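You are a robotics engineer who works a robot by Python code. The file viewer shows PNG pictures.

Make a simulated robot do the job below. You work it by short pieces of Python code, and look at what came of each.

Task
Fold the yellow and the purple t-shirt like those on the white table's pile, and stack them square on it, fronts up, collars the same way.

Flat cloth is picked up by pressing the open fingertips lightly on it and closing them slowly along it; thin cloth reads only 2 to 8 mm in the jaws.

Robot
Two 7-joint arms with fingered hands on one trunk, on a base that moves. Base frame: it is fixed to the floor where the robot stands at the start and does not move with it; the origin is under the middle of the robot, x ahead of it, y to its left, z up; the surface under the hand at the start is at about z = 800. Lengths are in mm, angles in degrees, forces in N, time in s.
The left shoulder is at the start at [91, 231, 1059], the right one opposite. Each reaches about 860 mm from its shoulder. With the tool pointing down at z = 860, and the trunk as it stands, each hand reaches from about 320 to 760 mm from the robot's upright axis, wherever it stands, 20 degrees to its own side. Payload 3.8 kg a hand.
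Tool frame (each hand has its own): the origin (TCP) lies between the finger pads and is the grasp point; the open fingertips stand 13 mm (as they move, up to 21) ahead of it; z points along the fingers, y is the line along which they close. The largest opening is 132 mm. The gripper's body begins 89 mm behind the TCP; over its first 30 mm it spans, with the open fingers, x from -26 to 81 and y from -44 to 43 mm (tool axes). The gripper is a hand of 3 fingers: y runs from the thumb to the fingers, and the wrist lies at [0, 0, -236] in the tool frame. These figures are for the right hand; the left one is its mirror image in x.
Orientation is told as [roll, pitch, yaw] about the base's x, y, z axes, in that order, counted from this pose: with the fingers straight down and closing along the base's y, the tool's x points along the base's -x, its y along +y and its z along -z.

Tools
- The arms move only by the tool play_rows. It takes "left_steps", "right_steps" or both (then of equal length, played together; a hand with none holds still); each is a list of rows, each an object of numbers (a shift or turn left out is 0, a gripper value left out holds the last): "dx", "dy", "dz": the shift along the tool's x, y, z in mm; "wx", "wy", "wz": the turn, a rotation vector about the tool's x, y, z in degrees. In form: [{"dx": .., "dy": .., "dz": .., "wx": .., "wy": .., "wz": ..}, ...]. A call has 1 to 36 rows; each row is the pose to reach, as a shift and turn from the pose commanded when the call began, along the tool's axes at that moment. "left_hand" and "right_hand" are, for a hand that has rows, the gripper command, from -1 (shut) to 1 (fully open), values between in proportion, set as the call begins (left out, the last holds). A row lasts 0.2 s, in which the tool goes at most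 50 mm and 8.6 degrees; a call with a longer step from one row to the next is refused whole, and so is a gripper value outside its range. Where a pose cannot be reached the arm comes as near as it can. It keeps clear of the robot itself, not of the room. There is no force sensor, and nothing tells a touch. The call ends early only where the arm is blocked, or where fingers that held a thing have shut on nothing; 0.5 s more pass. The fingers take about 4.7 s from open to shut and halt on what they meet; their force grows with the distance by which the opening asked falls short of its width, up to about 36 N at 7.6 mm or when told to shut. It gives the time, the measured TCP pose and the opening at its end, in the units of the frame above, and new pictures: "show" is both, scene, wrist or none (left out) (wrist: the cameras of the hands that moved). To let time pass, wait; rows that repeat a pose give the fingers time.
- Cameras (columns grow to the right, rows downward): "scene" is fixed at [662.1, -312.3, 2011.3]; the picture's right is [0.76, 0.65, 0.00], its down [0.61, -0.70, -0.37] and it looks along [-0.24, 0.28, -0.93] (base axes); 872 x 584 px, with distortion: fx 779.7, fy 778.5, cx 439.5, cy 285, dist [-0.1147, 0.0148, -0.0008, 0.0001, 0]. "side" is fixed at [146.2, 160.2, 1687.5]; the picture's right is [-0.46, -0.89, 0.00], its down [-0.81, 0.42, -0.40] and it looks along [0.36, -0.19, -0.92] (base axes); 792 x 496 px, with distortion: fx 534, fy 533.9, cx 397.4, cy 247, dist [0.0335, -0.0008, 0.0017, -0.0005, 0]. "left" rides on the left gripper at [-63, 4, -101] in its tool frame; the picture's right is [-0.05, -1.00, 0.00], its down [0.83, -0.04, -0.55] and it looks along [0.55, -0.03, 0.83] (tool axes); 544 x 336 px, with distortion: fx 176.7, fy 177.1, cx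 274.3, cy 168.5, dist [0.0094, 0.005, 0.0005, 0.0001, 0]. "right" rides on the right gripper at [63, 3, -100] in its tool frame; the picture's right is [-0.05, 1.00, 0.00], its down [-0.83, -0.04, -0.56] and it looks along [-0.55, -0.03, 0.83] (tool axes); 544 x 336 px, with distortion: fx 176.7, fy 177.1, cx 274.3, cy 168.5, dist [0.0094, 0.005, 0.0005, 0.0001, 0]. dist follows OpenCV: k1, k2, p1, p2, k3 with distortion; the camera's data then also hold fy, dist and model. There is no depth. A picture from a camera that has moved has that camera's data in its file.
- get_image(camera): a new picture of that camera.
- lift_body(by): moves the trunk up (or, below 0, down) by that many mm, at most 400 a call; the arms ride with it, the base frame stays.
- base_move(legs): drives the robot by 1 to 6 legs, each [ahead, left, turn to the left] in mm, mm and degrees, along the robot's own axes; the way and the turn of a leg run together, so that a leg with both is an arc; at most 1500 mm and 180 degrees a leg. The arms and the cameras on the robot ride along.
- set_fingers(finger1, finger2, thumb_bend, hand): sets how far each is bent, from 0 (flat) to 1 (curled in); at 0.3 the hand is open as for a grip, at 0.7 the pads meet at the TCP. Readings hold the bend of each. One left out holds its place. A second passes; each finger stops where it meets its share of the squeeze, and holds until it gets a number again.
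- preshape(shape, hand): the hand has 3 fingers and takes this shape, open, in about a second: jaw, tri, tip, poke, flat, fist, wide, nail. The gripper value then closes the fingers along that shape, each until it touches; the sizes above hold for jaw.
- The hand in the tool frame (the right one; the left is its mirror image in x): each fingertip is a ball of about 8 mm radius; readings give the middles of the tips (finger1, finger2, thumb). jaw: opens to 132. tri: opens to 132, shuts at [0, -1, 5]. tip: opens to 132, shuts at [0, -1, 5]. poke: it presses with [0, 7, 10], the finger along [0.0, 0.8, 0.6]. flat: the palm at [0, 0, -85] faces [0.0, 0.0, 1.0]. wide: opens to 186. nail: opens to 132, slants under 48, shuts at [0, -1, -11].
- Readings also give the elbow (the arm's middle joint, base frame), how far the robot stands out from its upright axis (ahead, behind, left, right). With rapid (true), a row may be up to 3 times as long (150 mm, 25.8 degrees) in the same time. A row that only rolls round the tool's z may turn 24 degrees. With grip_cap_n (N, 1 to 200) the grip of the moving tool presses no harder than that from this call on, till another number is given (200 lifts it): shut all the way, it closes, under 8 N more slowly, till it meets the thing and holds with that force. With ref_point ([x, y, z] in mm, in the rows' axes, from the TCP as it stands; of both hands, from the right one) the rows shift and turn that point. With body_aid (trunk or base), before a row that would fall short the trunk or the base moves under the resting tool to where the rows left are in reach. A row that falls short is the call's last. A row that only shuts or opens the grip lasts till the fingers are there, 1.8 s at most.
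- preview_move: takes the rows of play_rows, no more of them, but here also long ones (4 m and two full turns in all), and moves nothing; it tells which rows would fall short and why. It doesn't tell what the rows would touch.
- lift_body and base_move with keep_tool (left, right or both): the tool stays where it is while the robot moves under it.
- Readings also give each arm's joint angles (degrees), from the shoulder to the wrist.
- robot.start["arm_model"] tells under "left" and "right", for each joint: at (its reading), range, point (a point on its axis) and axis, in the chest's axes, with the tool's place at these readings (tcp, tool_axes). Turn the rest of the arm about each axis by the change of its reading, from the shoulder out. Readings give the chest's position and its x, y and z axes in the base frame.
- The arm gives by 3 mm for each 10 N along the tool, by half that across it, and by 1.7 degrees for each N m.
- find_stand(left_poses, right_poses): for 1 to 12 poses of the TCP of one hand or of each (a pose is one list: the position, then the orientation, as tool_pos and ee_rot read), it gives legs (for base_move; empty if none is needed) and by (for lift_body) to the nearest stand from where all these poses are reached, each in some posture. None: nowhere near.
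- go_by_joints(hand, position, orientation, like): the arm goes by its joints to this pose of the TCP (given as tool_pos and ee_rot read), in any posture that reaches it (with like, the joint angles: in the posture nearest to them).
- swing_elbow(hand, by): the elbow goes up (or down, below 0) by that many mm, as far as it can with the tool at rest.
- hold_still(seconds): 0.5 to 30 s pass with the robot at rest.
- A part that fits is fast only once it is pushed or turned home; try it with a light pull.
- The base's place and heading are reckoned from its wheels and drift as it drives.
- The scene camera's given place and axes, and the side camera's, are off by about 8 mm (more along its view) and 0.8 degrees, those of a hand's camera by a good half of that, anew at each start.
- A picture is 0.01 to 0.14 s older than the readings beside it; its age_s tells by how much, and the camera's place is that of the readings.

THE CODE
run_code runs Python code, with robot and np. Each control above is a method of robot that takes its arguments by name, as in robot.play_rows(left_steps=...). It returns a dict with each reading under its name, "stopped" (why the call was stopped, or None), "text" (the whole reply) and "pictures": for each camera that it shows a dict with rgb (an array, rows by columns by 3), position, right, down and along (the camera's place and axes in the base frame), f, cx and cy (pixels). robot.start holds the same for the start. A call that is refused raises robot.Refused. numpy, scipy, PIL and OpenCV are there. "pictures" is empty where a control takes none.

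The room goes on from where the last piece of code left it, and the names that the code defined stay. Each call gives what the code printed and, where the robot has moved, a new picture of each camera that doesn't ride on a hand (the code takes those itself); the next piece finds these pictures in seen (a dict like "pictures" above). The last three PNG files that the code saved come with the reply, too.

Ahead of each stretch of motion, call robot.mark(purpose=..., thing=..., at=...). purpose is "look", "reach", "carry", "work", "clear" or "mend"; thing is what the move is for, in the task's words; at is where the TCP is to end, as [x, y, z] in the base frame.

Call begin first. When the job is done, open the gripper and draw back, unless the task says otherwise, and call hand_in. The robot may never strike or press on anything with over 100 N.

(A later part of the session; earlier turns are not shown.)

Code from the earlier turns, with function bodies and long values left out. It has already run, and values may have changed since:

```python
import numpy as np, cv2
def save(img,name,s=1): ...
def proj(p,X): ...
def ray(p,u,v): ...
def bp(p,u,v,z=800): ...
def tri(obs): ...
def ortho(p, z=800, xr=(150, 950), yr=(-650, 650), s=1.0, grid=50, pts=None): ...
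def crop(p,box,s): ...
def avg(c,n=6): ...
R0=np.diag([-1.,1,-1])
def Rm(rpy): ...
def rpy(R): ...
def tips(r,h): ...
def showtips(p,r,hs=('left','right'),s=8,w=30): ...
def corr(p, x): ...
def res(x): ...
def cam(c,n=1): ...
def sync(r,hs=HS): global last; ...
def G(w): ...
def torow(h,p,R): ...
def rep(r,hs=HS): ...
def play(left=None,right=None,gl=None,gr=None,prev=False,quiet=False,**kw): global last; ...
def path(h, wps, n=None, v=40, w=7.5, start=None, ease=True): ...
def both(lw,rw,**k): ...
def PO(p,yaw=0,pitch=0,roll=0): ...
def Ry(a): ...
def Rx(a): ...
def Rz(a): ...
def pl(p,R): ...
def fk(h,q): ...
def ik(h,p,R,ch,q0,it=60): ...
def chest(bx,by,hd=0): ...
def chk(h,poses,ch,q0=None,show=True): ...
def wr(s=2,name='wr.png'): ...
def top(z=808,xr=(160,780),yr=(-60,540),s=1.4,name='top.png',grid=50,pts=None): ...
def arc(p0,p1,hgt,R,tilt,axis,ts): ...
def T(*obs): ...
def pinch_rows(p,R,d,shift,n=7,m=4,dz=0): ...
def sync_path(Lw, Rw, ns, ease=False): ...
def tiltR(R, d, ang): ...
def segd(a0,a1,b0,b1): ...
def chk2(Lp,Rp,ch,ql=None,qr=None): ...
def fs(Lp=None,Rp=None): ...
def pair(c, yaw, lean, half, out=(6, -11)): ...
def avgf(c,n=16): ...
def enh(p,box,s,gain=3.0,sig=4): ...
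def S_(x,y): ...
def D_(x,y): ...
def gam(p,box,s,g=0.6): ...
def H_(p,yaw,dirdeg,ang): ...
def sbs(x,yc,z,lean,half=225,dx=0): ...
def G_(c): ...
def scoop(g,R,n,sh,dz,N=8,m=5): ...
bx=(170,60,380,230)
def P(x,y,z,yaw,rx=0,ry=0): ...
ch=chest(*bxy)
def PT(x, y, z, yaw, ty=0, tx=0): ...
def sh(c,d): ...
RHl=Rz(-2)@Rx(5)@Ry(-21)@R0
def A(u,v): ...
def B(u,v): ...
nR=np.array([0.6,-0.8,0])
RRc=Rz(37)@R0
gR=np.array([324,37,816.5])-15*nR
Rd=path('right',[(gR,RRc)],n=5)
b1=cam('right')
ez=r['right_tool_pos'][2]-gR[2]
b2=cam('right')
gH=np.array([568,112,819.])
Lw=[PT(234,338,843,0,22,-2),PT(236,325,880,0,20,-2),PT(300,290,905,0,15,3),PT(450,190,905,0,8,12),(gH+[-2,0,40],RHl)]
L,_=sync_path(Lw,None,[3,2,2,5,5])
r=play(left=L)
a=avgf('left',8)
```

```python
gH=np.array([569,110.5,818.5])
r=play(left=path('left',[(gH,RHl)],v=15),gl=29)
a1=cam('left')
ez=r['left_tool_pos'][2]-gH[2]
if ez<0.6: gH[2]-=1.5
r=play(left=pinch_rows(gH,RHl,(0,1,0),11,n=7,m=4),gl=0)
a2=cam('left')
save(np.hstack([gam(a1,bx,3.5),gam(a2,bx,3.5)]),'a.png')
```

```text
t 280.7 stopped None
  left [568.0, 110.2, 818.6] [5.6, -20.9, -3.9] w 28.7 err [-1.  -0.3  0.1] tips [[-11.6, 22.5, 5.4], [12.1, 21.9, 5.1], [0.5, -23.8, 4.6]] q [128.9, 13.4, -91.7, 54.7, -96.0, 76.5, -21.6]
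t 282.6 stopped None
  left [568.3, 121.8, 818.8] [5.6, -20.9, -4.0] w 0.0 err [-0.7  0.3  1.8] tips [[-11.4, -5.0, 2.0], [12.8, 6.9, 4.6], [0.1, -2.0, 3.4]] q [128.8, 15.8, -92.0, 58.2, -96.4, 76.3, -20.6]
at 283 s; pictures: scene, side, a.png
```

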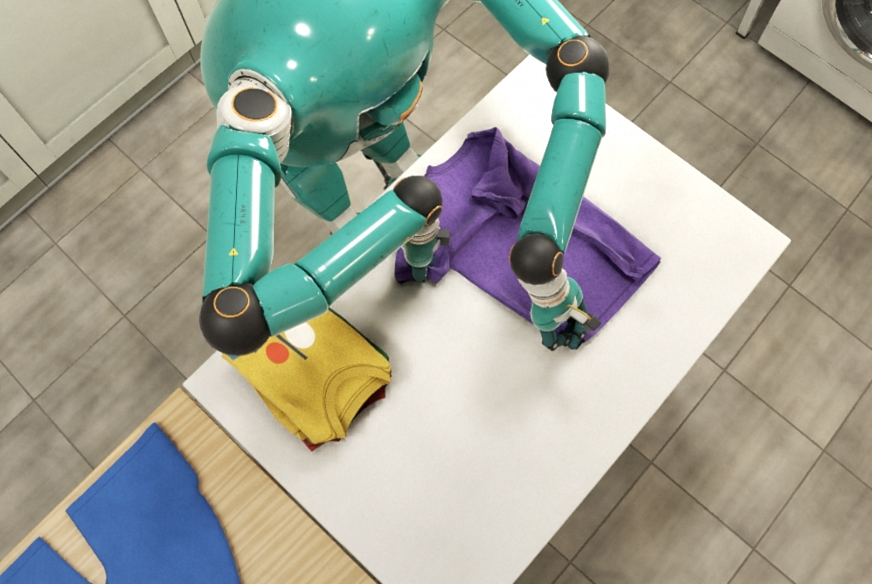

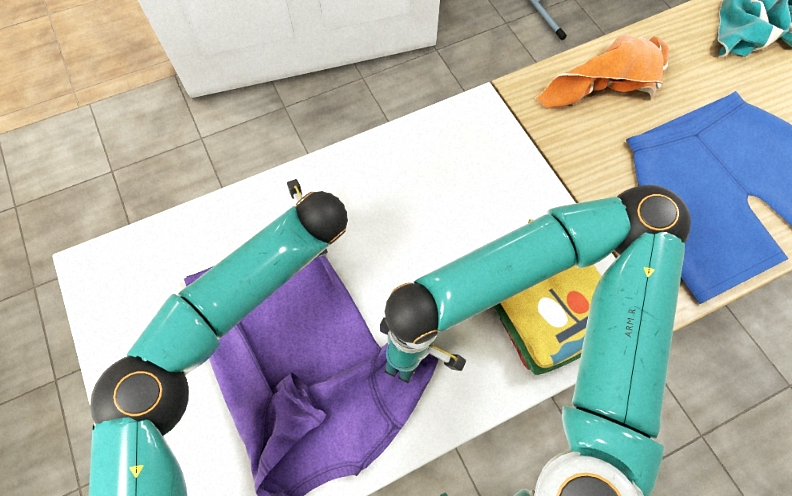

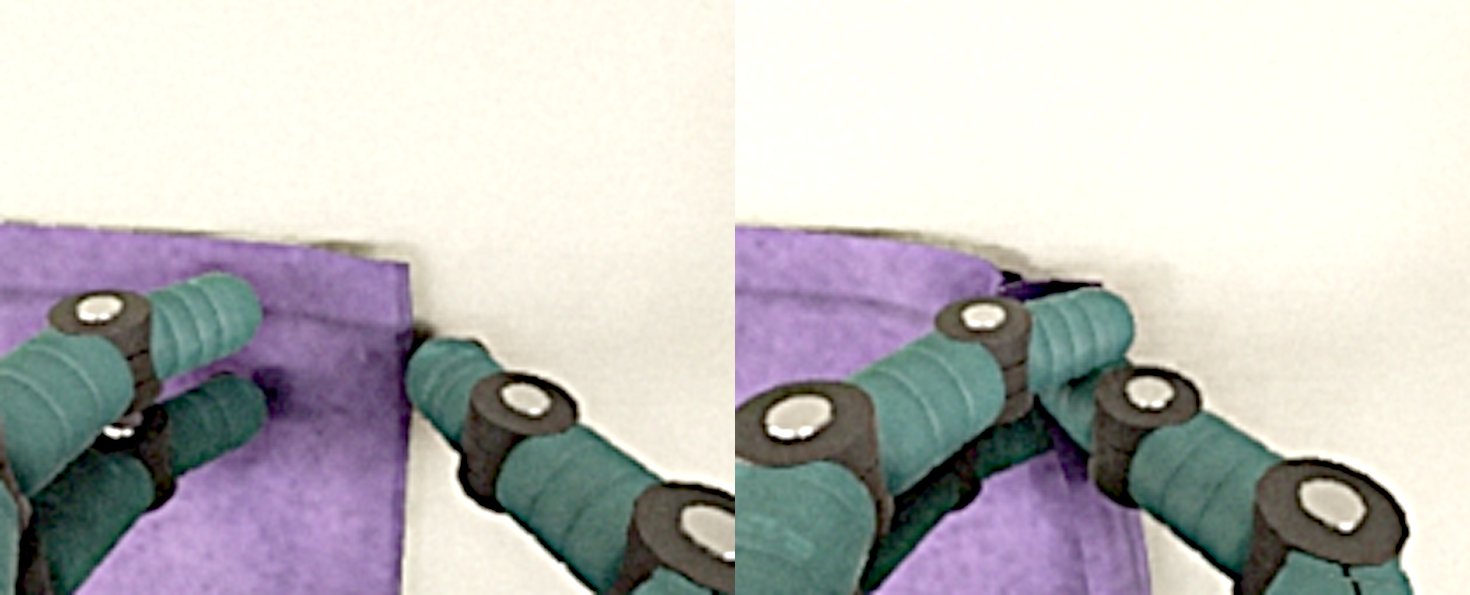

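```python
Rw=[PT(305,93,864,26,0,2),PT(303,153,897,5,-5,5),PT(303,214,880,-16,-12,8),PT(305,256,850,-30,-15,8)]
Lw=[PT(569,137,839,-2,2,19),PT(569,166,854,-2,-6,16),PT(569,189,845,-2,-14,13),PT(569,207,832,-2,-20,11)]
chk2(Lw,Rw,ch)
L,R=sync_path(Lw,Rw,[3,4,4,4])
r=play(left=L,right=R,prev=True)
if 'every row' in r['text']:
    robot.mark(purpose='work',thing='purple t-shirt, fold the right side in',at=[305,256,850])
    r=play(left=L,right=R)
    p,q=top(z=814,xr=(160,720),yr=(-60,500),s=1.4)
    a,b=wr()
```

```text
[569. 137. 839.] [305.  93. 864.] e 0 0 d 188 [130.  21. -90.  62. -94.  77. -22.] [123.  72. -78. 137. 101. -84. -23.]
   [569. 166. 854.] [303. 153. 897.] e 0 0 d 200 [127.  31. -86.  71. -91.  73. -22.] [133.  56. -78. 131. 105. -89.   8.]
   [569. 189. 845.] [303. 214. 880.] e 0 0 d 199 [123.  39. -83.  76. -88.  68. -25.] [137.  39. -84. 121. 103. -91.  35.]
   [569. 207. 832.] [305. 256. 850.] e 0 0 d 191 [118.  44. -80.  79. -85.  63. -29.] [138.  28. -88. 112. 102. -91.  49.]
every row is in reach
left fingertips at the last pose, as now bent (base frame): [[580.0, 198.0, 838.0], [558.0, 211.0, 823.0], [569.0, 207.0, 831.0]]
right fingertips at the last pose, as now bent (base frame): [[297.0, 264.0, 842.0], [318.0, 254.0, 848.0], [303.0, 251.0, 847.0]]
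t 286.4 stopped None
  left [568.4, 206.7, 832.7] [-19.7, -11.1, 1.9] w 0.0 err [-0.6 -0.3  0.7] tips [[-12.5, -9.3, -0.5], [12.1, 7.0, 3.9], [0.3, 0.9, 0.8]] q [117.8, 43.6, -79.9, 79.1, -85.8, 63.8, -28.9]
  right [304.5, 255.5, 850.4] [-9.1, -14.5, -27.9] w 0.0 err [-0.5 -0.5  0.4] tips [[11.8, 5.3, 4.8], [-12.8, 4.3, 5.2], [0.5, -2.3, 4.6]] q [138.0, 27.9, -88.8, 111.6, 101.7, -90.0, 49.4]
at 288 s; pictures: scene, side, top.png, wr.png
```

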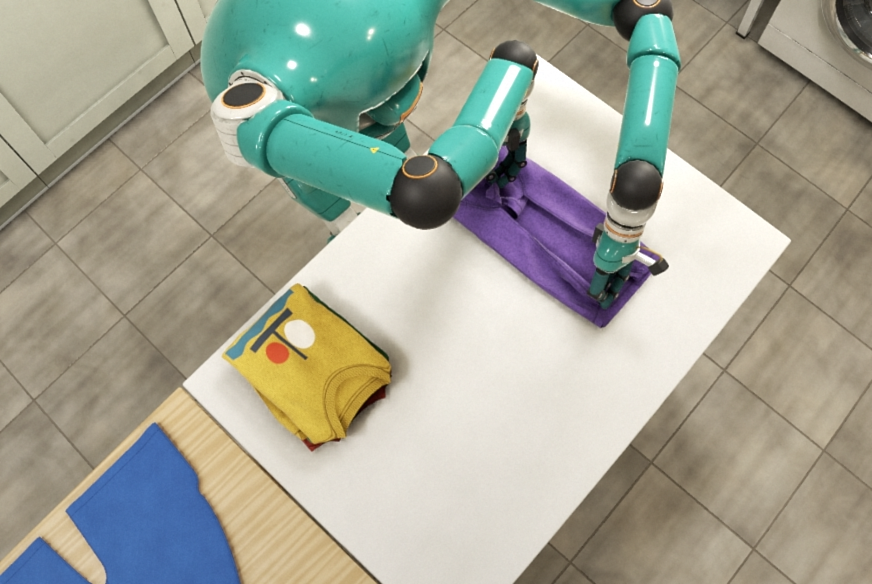

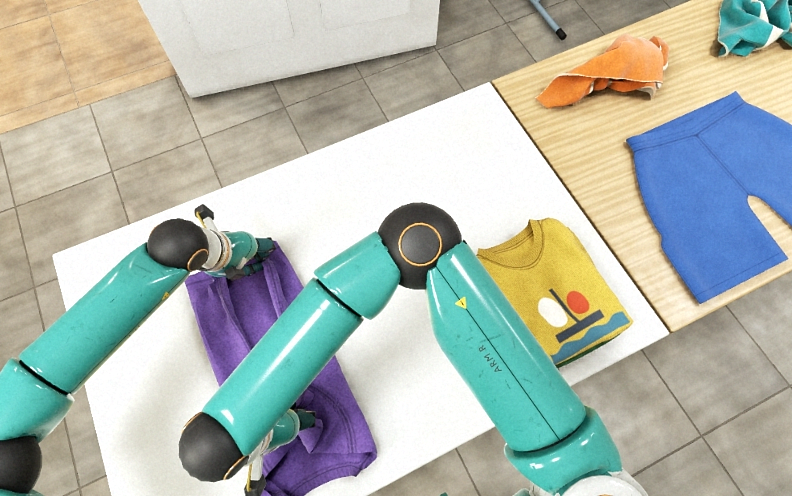

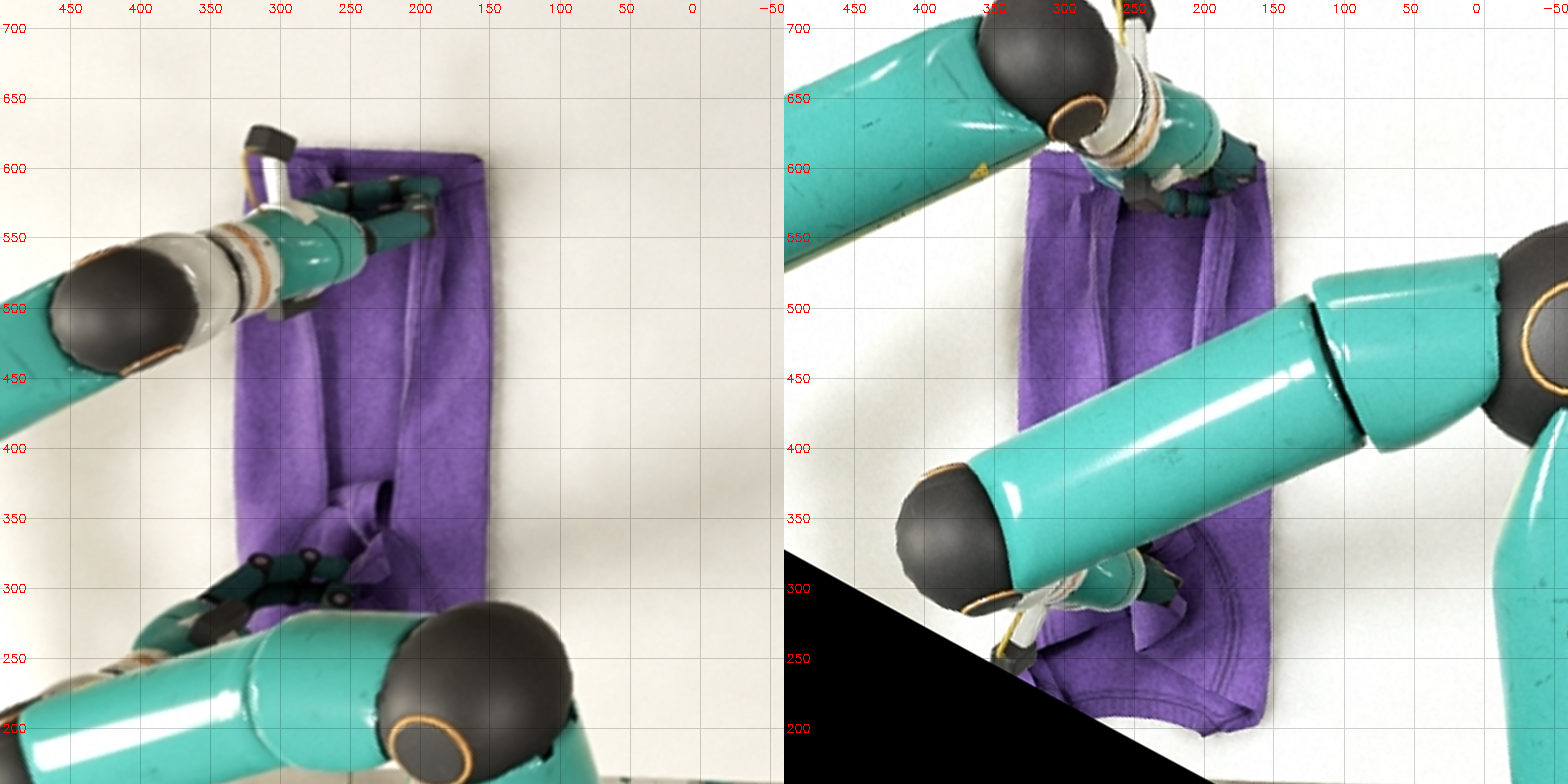

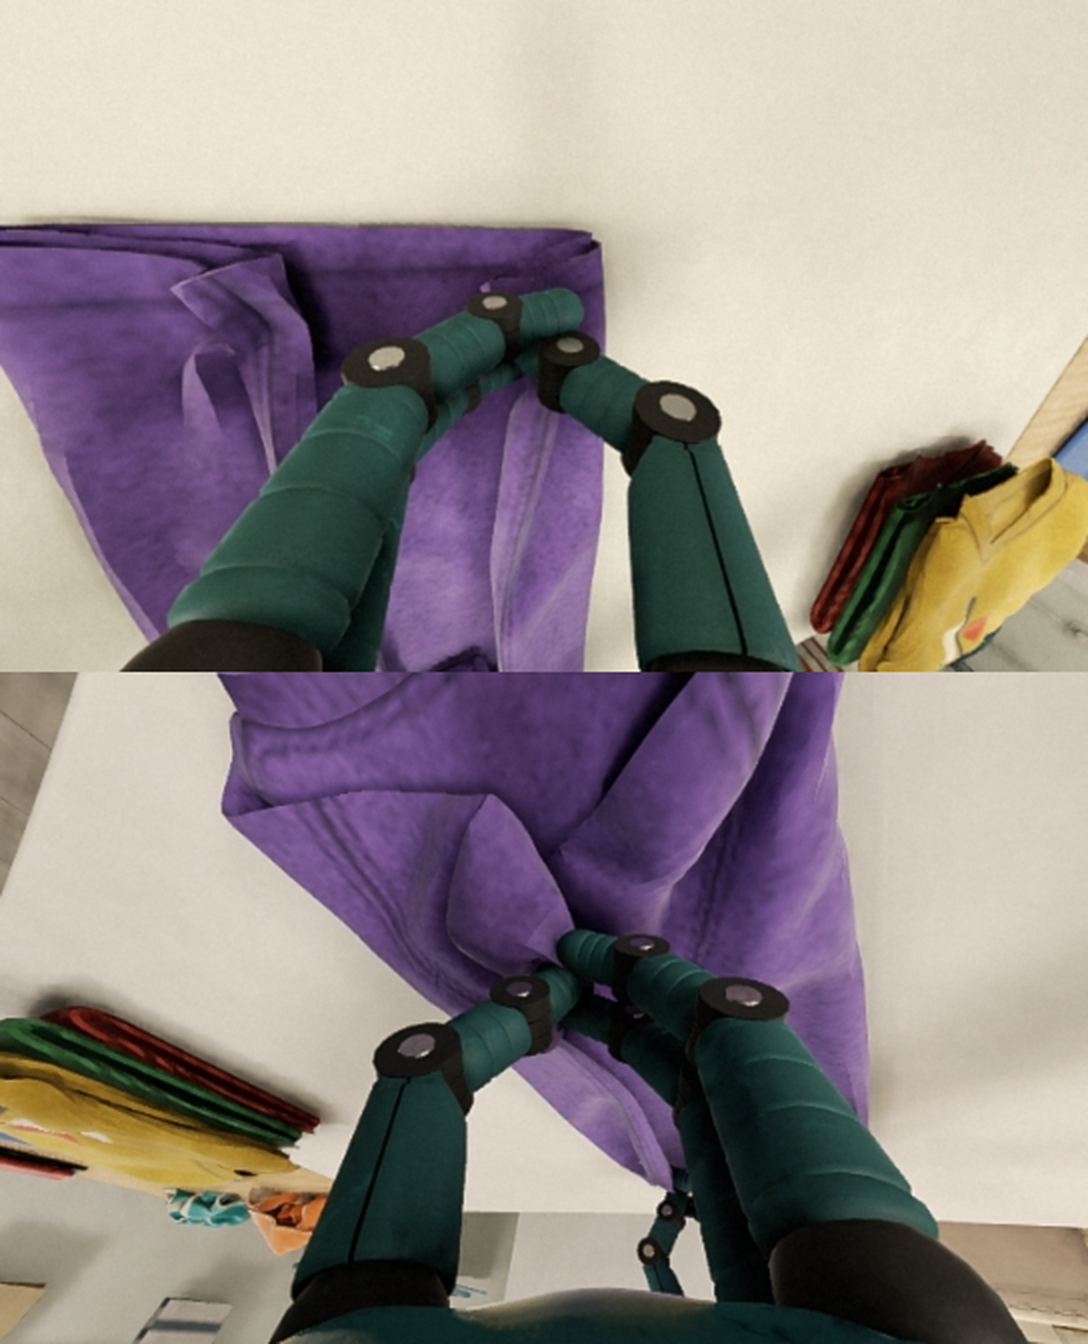

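```python
L,R=sync_path([PT(570,208,831,-2,-20,11)],[PT(307,268,848,-30,-15,8)],[3])
r=play(left=L,right=R,quiet=True)
Rw=[PT(310,275,850,-30,-6,7),PT(320,296,852,-30,8,6),PT(333,322,853,-30,12,6),PT(335,325,895,-24,8,6)]
Lw=[PT(570,215,835,-2,-8,10),PT(570,236,837,-2,8,9),PT(570,266,838,-2,12,9),PT(570,279,882,-2,8,9)]
chk2(Lw,Rw,ch)
L,R=sync_path(Lw,Rw,[5,3,3,3])
r=play(left=L,right=R,prev=True)
if 'every row' in r['text']:
    robot.mark(purpose='clear',thing='purple t-shirt, right side fold',at=[335,325,895])
    r=play(left=L,right=R,gl=32,gr=32)
    p,q=top(z=814,xr=(160,720),yr=(-60,500),s=1.4)
    a,b=wr()
```

```text
[570. 215. 835.] [310. 275. 850.] e 0 0 d 174 [123.  38. -84.  73. -86.  74. -29.] [136.  31. -86. 113.  99. -84.  49.]
   [570. 236. 837.] [320. 296. 852.] e 0 0 d 156 [128.  30. -90.  64. -88.  85. -32.] [131.  38. -83. 117.  93. -74.  49.]
   [570. 266. 838.] [333. 322. 853.] e 0 0 d 147 [128.  33. -91.  66. -88.  87. -32.] [130.  36. -82. 114.  91. -72.  47.]
   [570. 279. 882.] [335. 325. 895.] e 0 0 d 147 [130.  38. -88.  70. -86.  88. -34.] [135.  35. -80. 109.  99. -78.  38.]
every row is in reach
left fingertips at the last pose, as now bent (base frame): [[581.0, 269.0, 883.0], [558.0, 287.0, 878.0], [569.0, 280.0, 882.0]]
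right fingertips at the last pose, as now bent (base frame): [[326.0, 335.0, 891.0], [348.0, 325.0, 892.0], [333.0, 323.0, 891.0]]
t 292.1 stopped None
  left [569.2, 278.9, 882.5] [8.5, -8.8, -3.5] w 32.5 err [-0.8 -0.1  0.5] tips [[-12.1, 23.9, 5.3], [12.5, 24.0, 5.3], [-0.3, -24.8, 4.4]] q [130.5, 38.2, -89.1, 69.9, -85.4, 88.0, -33.8]
  right [333.9, 324.8, 895.8] [9.9, -2.2, -24.8] w 31.9 err [-1.1 -0.2  0.8] tips [[12.1, 24.3, 4.5], [-11.8, 24.7, 4.8], [0.1, -24.6, 4.0]] q [134.3, 34.5, -79.2, 108.7, 98.3, -78.3, 38.5]
at 292 s; pictures: scene, side, top.png, wr.png
```

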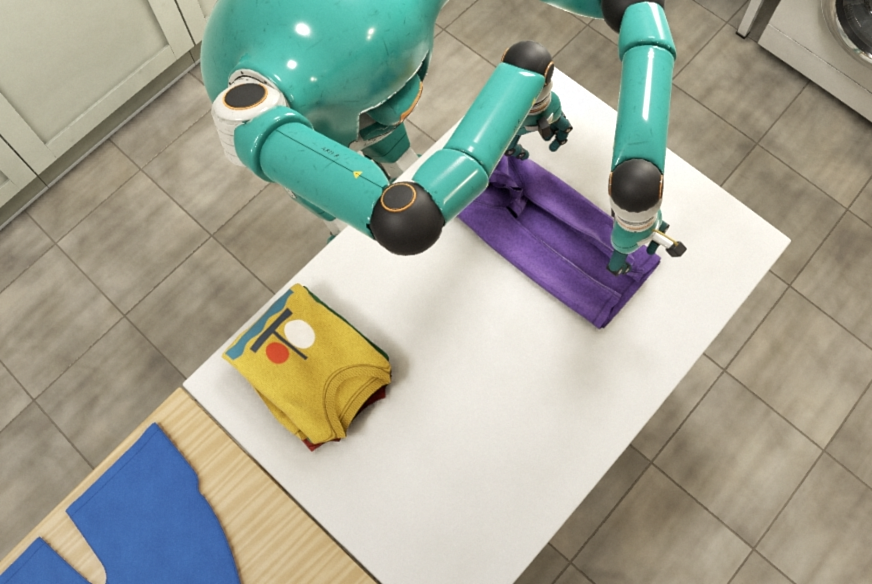

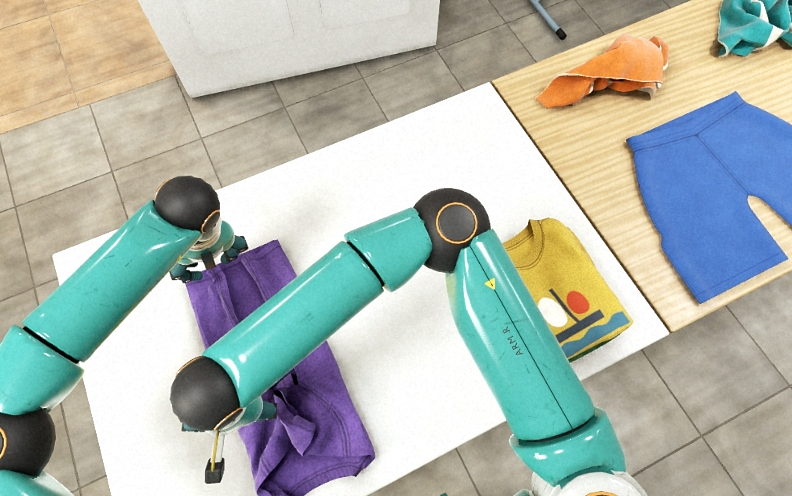

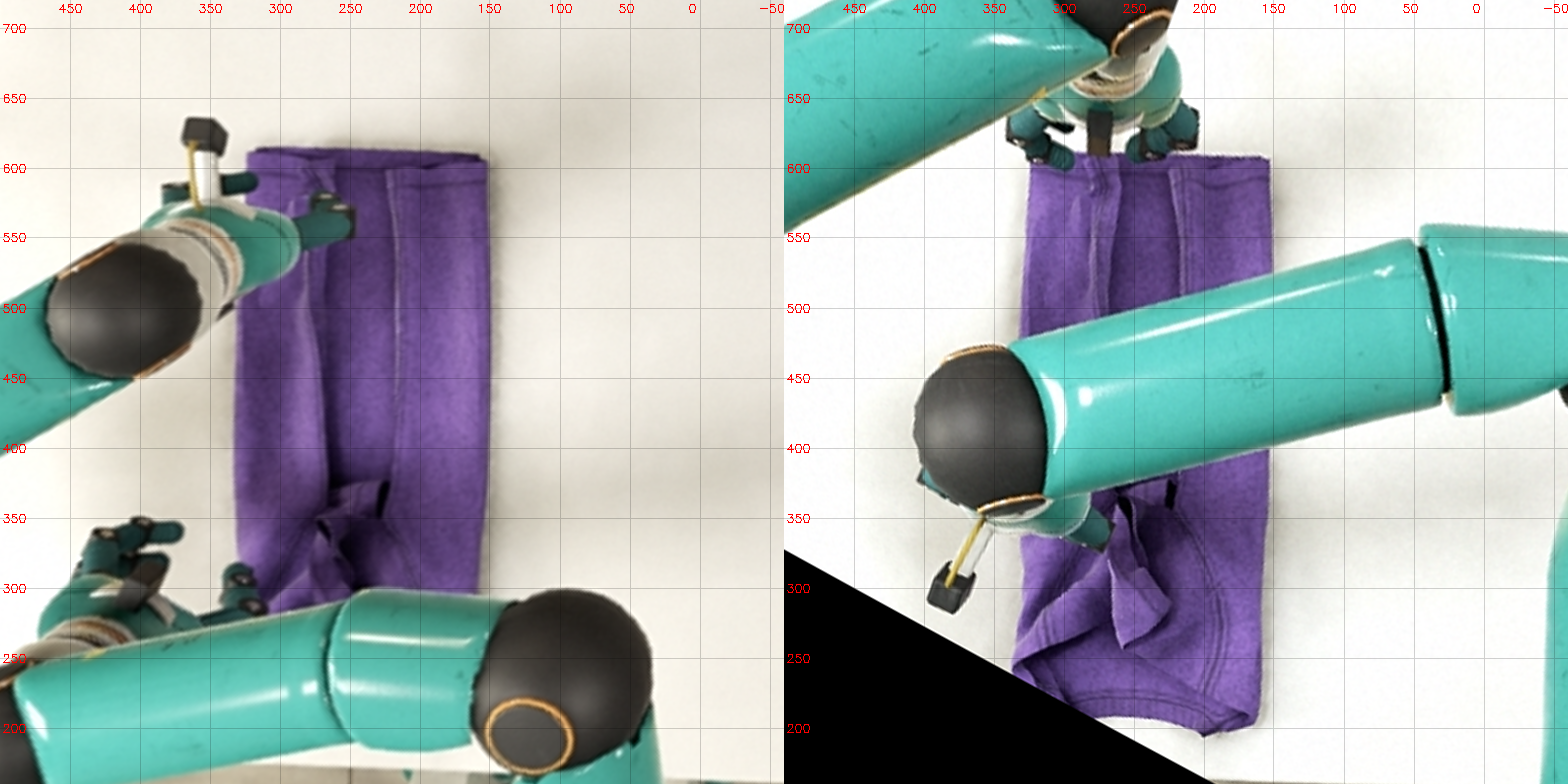

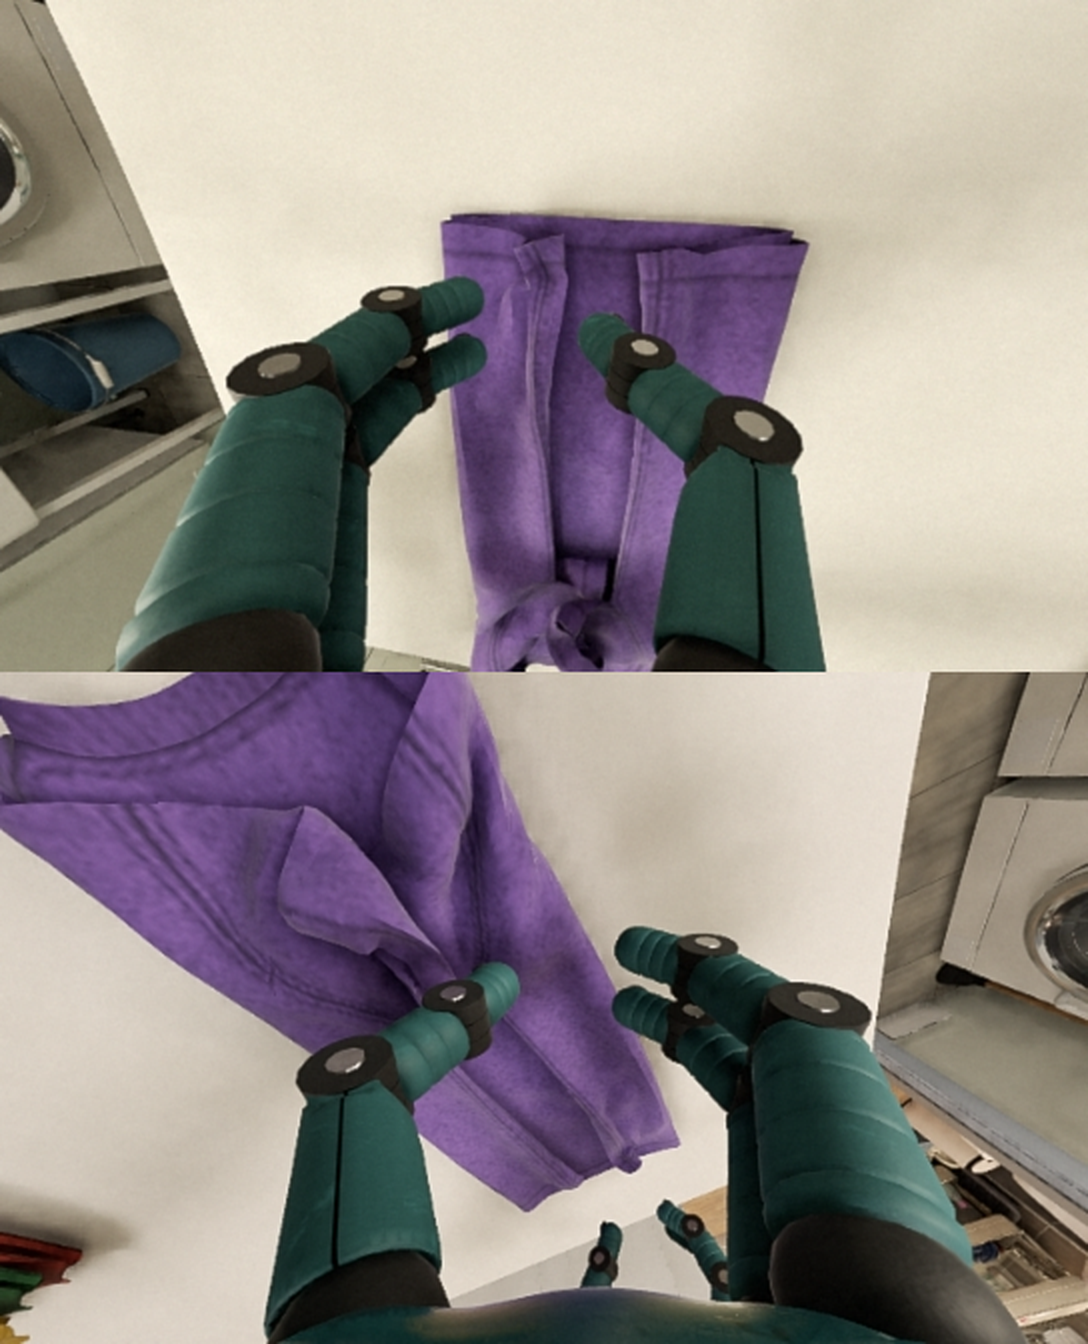

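```python
q=avgf('side',10); b=avgf('right',8); a=avgf('left',8)
save(np.hstack([gam(q,(240,370,380,496),5.5),gam(b,(90,20,280,209),3.667)[:693]]),'a.png')
save(gam(a,(220,260,340,336),8),'b.png')
```

```text
at 292 s; pictures: a.png, b.png
```

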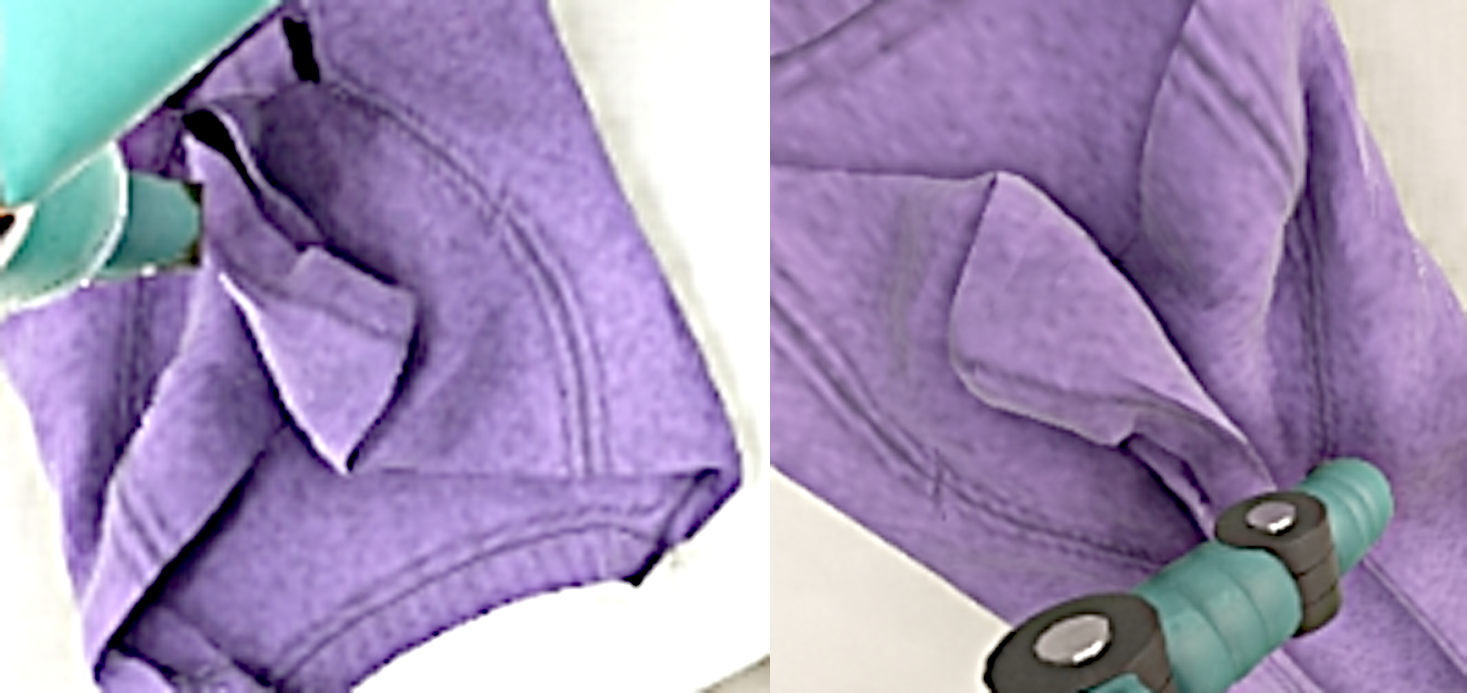

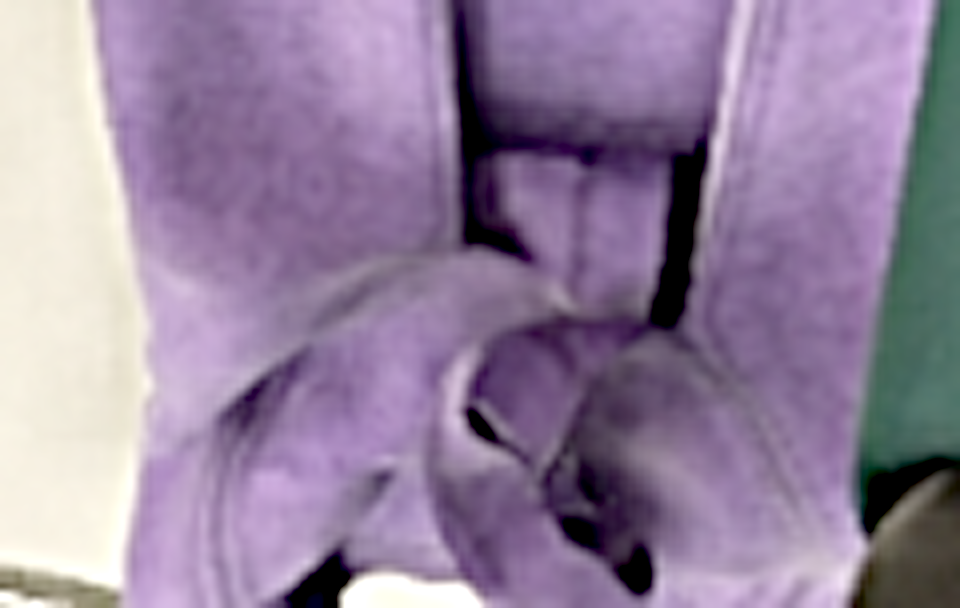

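```python
b_=sh(b,(6,-13,0))
def A(u,v): return (b_,90+(u-770)/3.667,20+v/3.667)
def B(u,v): return (q,240+u/5.5,370+v/5.5)
for nm,x,y in (('corner',(1000,172),(347,470)),('tip',(965,385),(415,295)),('notch',(1120,440),(315,247)),('fold',(1240,440),(220,272)),('seamnotch',(938,475),(500,208)),('seamtop',(770,0),(590,478))):
    print(nm,T(A(*x),B(*y)))
print(b['position'])
```

```text
corner (array([255.8, 256.2, 825.2]), array([0.1, 0.1]))
tip (array([284.7, 221. , 837.4]), array([1.1, 1.1]))
notch (array([310.5, 239.8, 838.1]), array([0.4, 0.4]))
fold (array([319.4, 265.6, 844.6]), array([4.4, 4.4]))
seamnotch (array([297.4, 191.3, 828.7]), array([0.4, 0.4]))
seamtop (array([215.8, 210.9, 771.5]), array([14.4, 14.4]))
[265.5 335.4 996.7]
at 292 s; pictures: none, as the robot has not moved
```

```python
hl,hr=pair((583,255,865),88,6,58,out=(7,-10))
Rw=[PT(290,255,892,-10,18,2),PT(278,238,866,0,22,0),PT(278,243,852,0,22,0),PT(281,296,854,0,22,0),PT(285,342,859,0,22,0),PT(300,335,900,5,18,2),PT(440,215,915,45,12,2),hr]
Lw=[PT(575,300,890,15,4,6),PT(578,315,892,30,0,4),PT(580,325,892,42,-2,3),PT(582,335,892,56,-4,1),PT(583,338,890,68,-5,0),PT(583,336,885,78,-6,-2),PT(583,322,875,86,-7,-5),hl]
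chk2(Lw,Rw,ch)
L,R=sync_path(Lw,Rw,[3,2,2,3,3,2,6,7])
r=play(left=L,right=R,prev=True)
```

```text
[575. 300. 890.] [290. 255. 892.] e 0 0 d 262 [130.  42. -87.  68. -82.  88. -21.] [127.  53. -74. 130.  97. -70.  27.]
   [578. 315. 892.] [278. 238. 866.] e 0 0 d 316 [128.  45. -86.  67. -78.  87. -10.] [120.  58. -74. 136.  93. -65.  16.]
   [580. 325. 892.] [278. 243. 852.] e 0 0 d 324 [128.  47. -86.  67. -77.  87.  -0.] [119.  56. -76. 136.  90. -64.  17.]
   [582. 335. 892.] [281. 296. 854.] e 0 0 d 290 [127.  47. -86.  65. -74.  87.  10.] [122.  46. -76. 128.  89. -65.  21.]
   [583. 338. 890.] [285. 342. 859.] e 0 0 d 248 [127.  47. -86.  63. -72.  87.  21.] [124.  38. -77. 121.  89. -66.  22.]
   [583. 336. 885.] [300. 335. 900.] e 0 0 d 231 [126.  46. -86.  60. -70.  88.  29.] [130.  38. -74. 117.  96. -72.  14.]
   [583. 322. 875.] [440. 215. 915.] e 0 0 d 209 [126.  42. -87.  54. -68.  89.  34.] [124.  53. -72. 101. 103. -83. -58.]
   [585. 313. 865.] [581. 197. 865.] e 0 0 d 143 [125.  40. -87.  51. -68.  90.  36.] [ 121.   34.  -73.   49.  102.  -92. -136.]
every row is in reach
left fingertips at the last pose, as now bent (base frame): [[560.0, 325.0, 862.0], [560.0, 301.0, 864.0], [609.0, 311.0, 859.0]]
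right fingertips at the last pose, as now bent (base frame): [[555.0, 187.0, 861.0], [556.0, 211.0, 865.0], [605.0, 197.0, 859.0]]
at 292 s; pictures: scene, side
```

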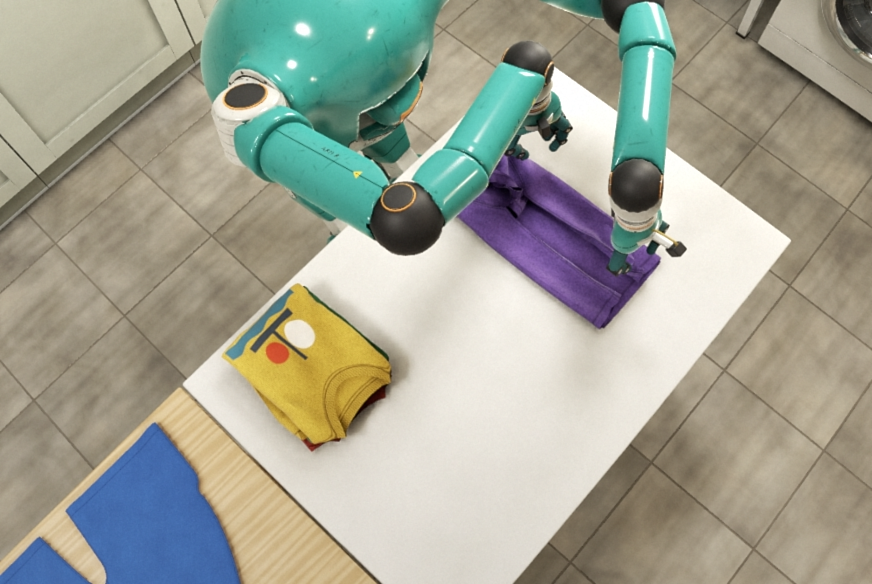

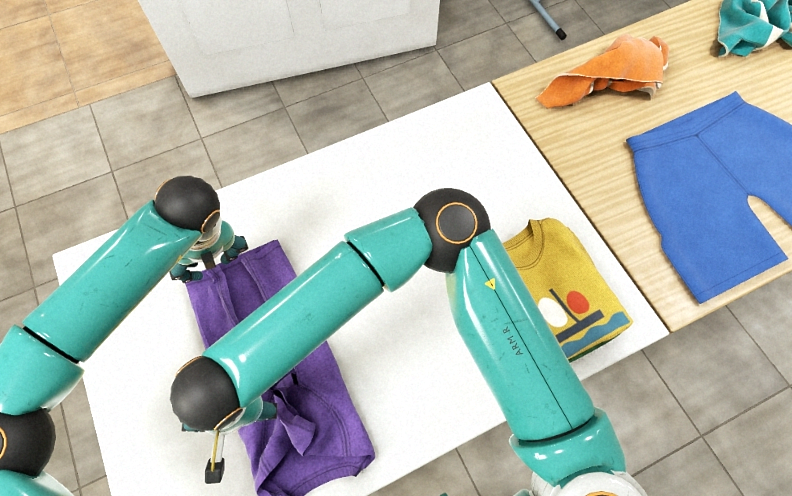

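```python
robot.mark(purpose='work',thing='purple t-shirt, turn the right cuff flat',at=[285,342,859])
r=play(left=L[:15],right=R[:15])
robot.mark(purpose='reach',thing='purple t-shirt, hem',at=[581,197,865])
r=play(left=L[15:],right=R[15:])
p,q=top(z=814,xr=(160,720),yr=(-60,500),s=1.4)
a,b=avgf('left',8),avgf('right',8)
save(np.hstack([ortho(G_(a),812,(520,640),(240,370),5,10),ortho(G_(b),812,(520,640),(140,270),5,10)]),'a.png')
save(np.vstack([a['rgb'],b['rgb']]),'wr.png',2)
```

```text
t 295.7 stopped None
  left [581.8, 335.7, 885.5] [0.7, 6.5, 78.0] w 32.5 err [-1.2 -0.3  0.5] tips [[-12.1, 23.9, 5.3], [12.5, 24.0, 5.3], [-0.3, -24.8, 4.4]] q [126.0, 46.3, -86.1, 60.3, -70.5, 87.4, 28.6]
  right [298.8, 334.9, 900.6] [17.9, -3.5, 4.2] w 31.9 err [-1.2 -0.1  0.6] tips [[12.1, 24.3, 4.5], [-11.3, 24.8, 4.7], [0.1, -24.6, 4.0]] q [129.2, 38.3, -74.2, 116.9, 96.1, -71.5, 13.8]
t 298.8 stopped None
  left [584.2, 312.4, 865.8] [6.1, 7.2, 88.6] w 32.5 err [-0.8 -0.6  0.8] tips [[-12.1, 23.9, 5.3], [12.5, 24.0, 5.3], [-0.3, -24.8, 4.4]] q [125.0, 39.5, -86.5, 50.1, -67.8, 90.0, 35.4]
  right [579.8, 197.0, 865.1] [6.2, -9.9, 87.0] w 31.9 err [-1.2 -0.   0.1] tips [[12.1, 24.3, 4.5], [-11.3, 24.8, 4.7], [0.1, -24.6, 4.0]] q [120.3, 33.5, -71.6, 48.4, 101.4, -92.7, -135.4]
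at 299 s; pictures: scene, side, top.png, a.png, wr.png
```

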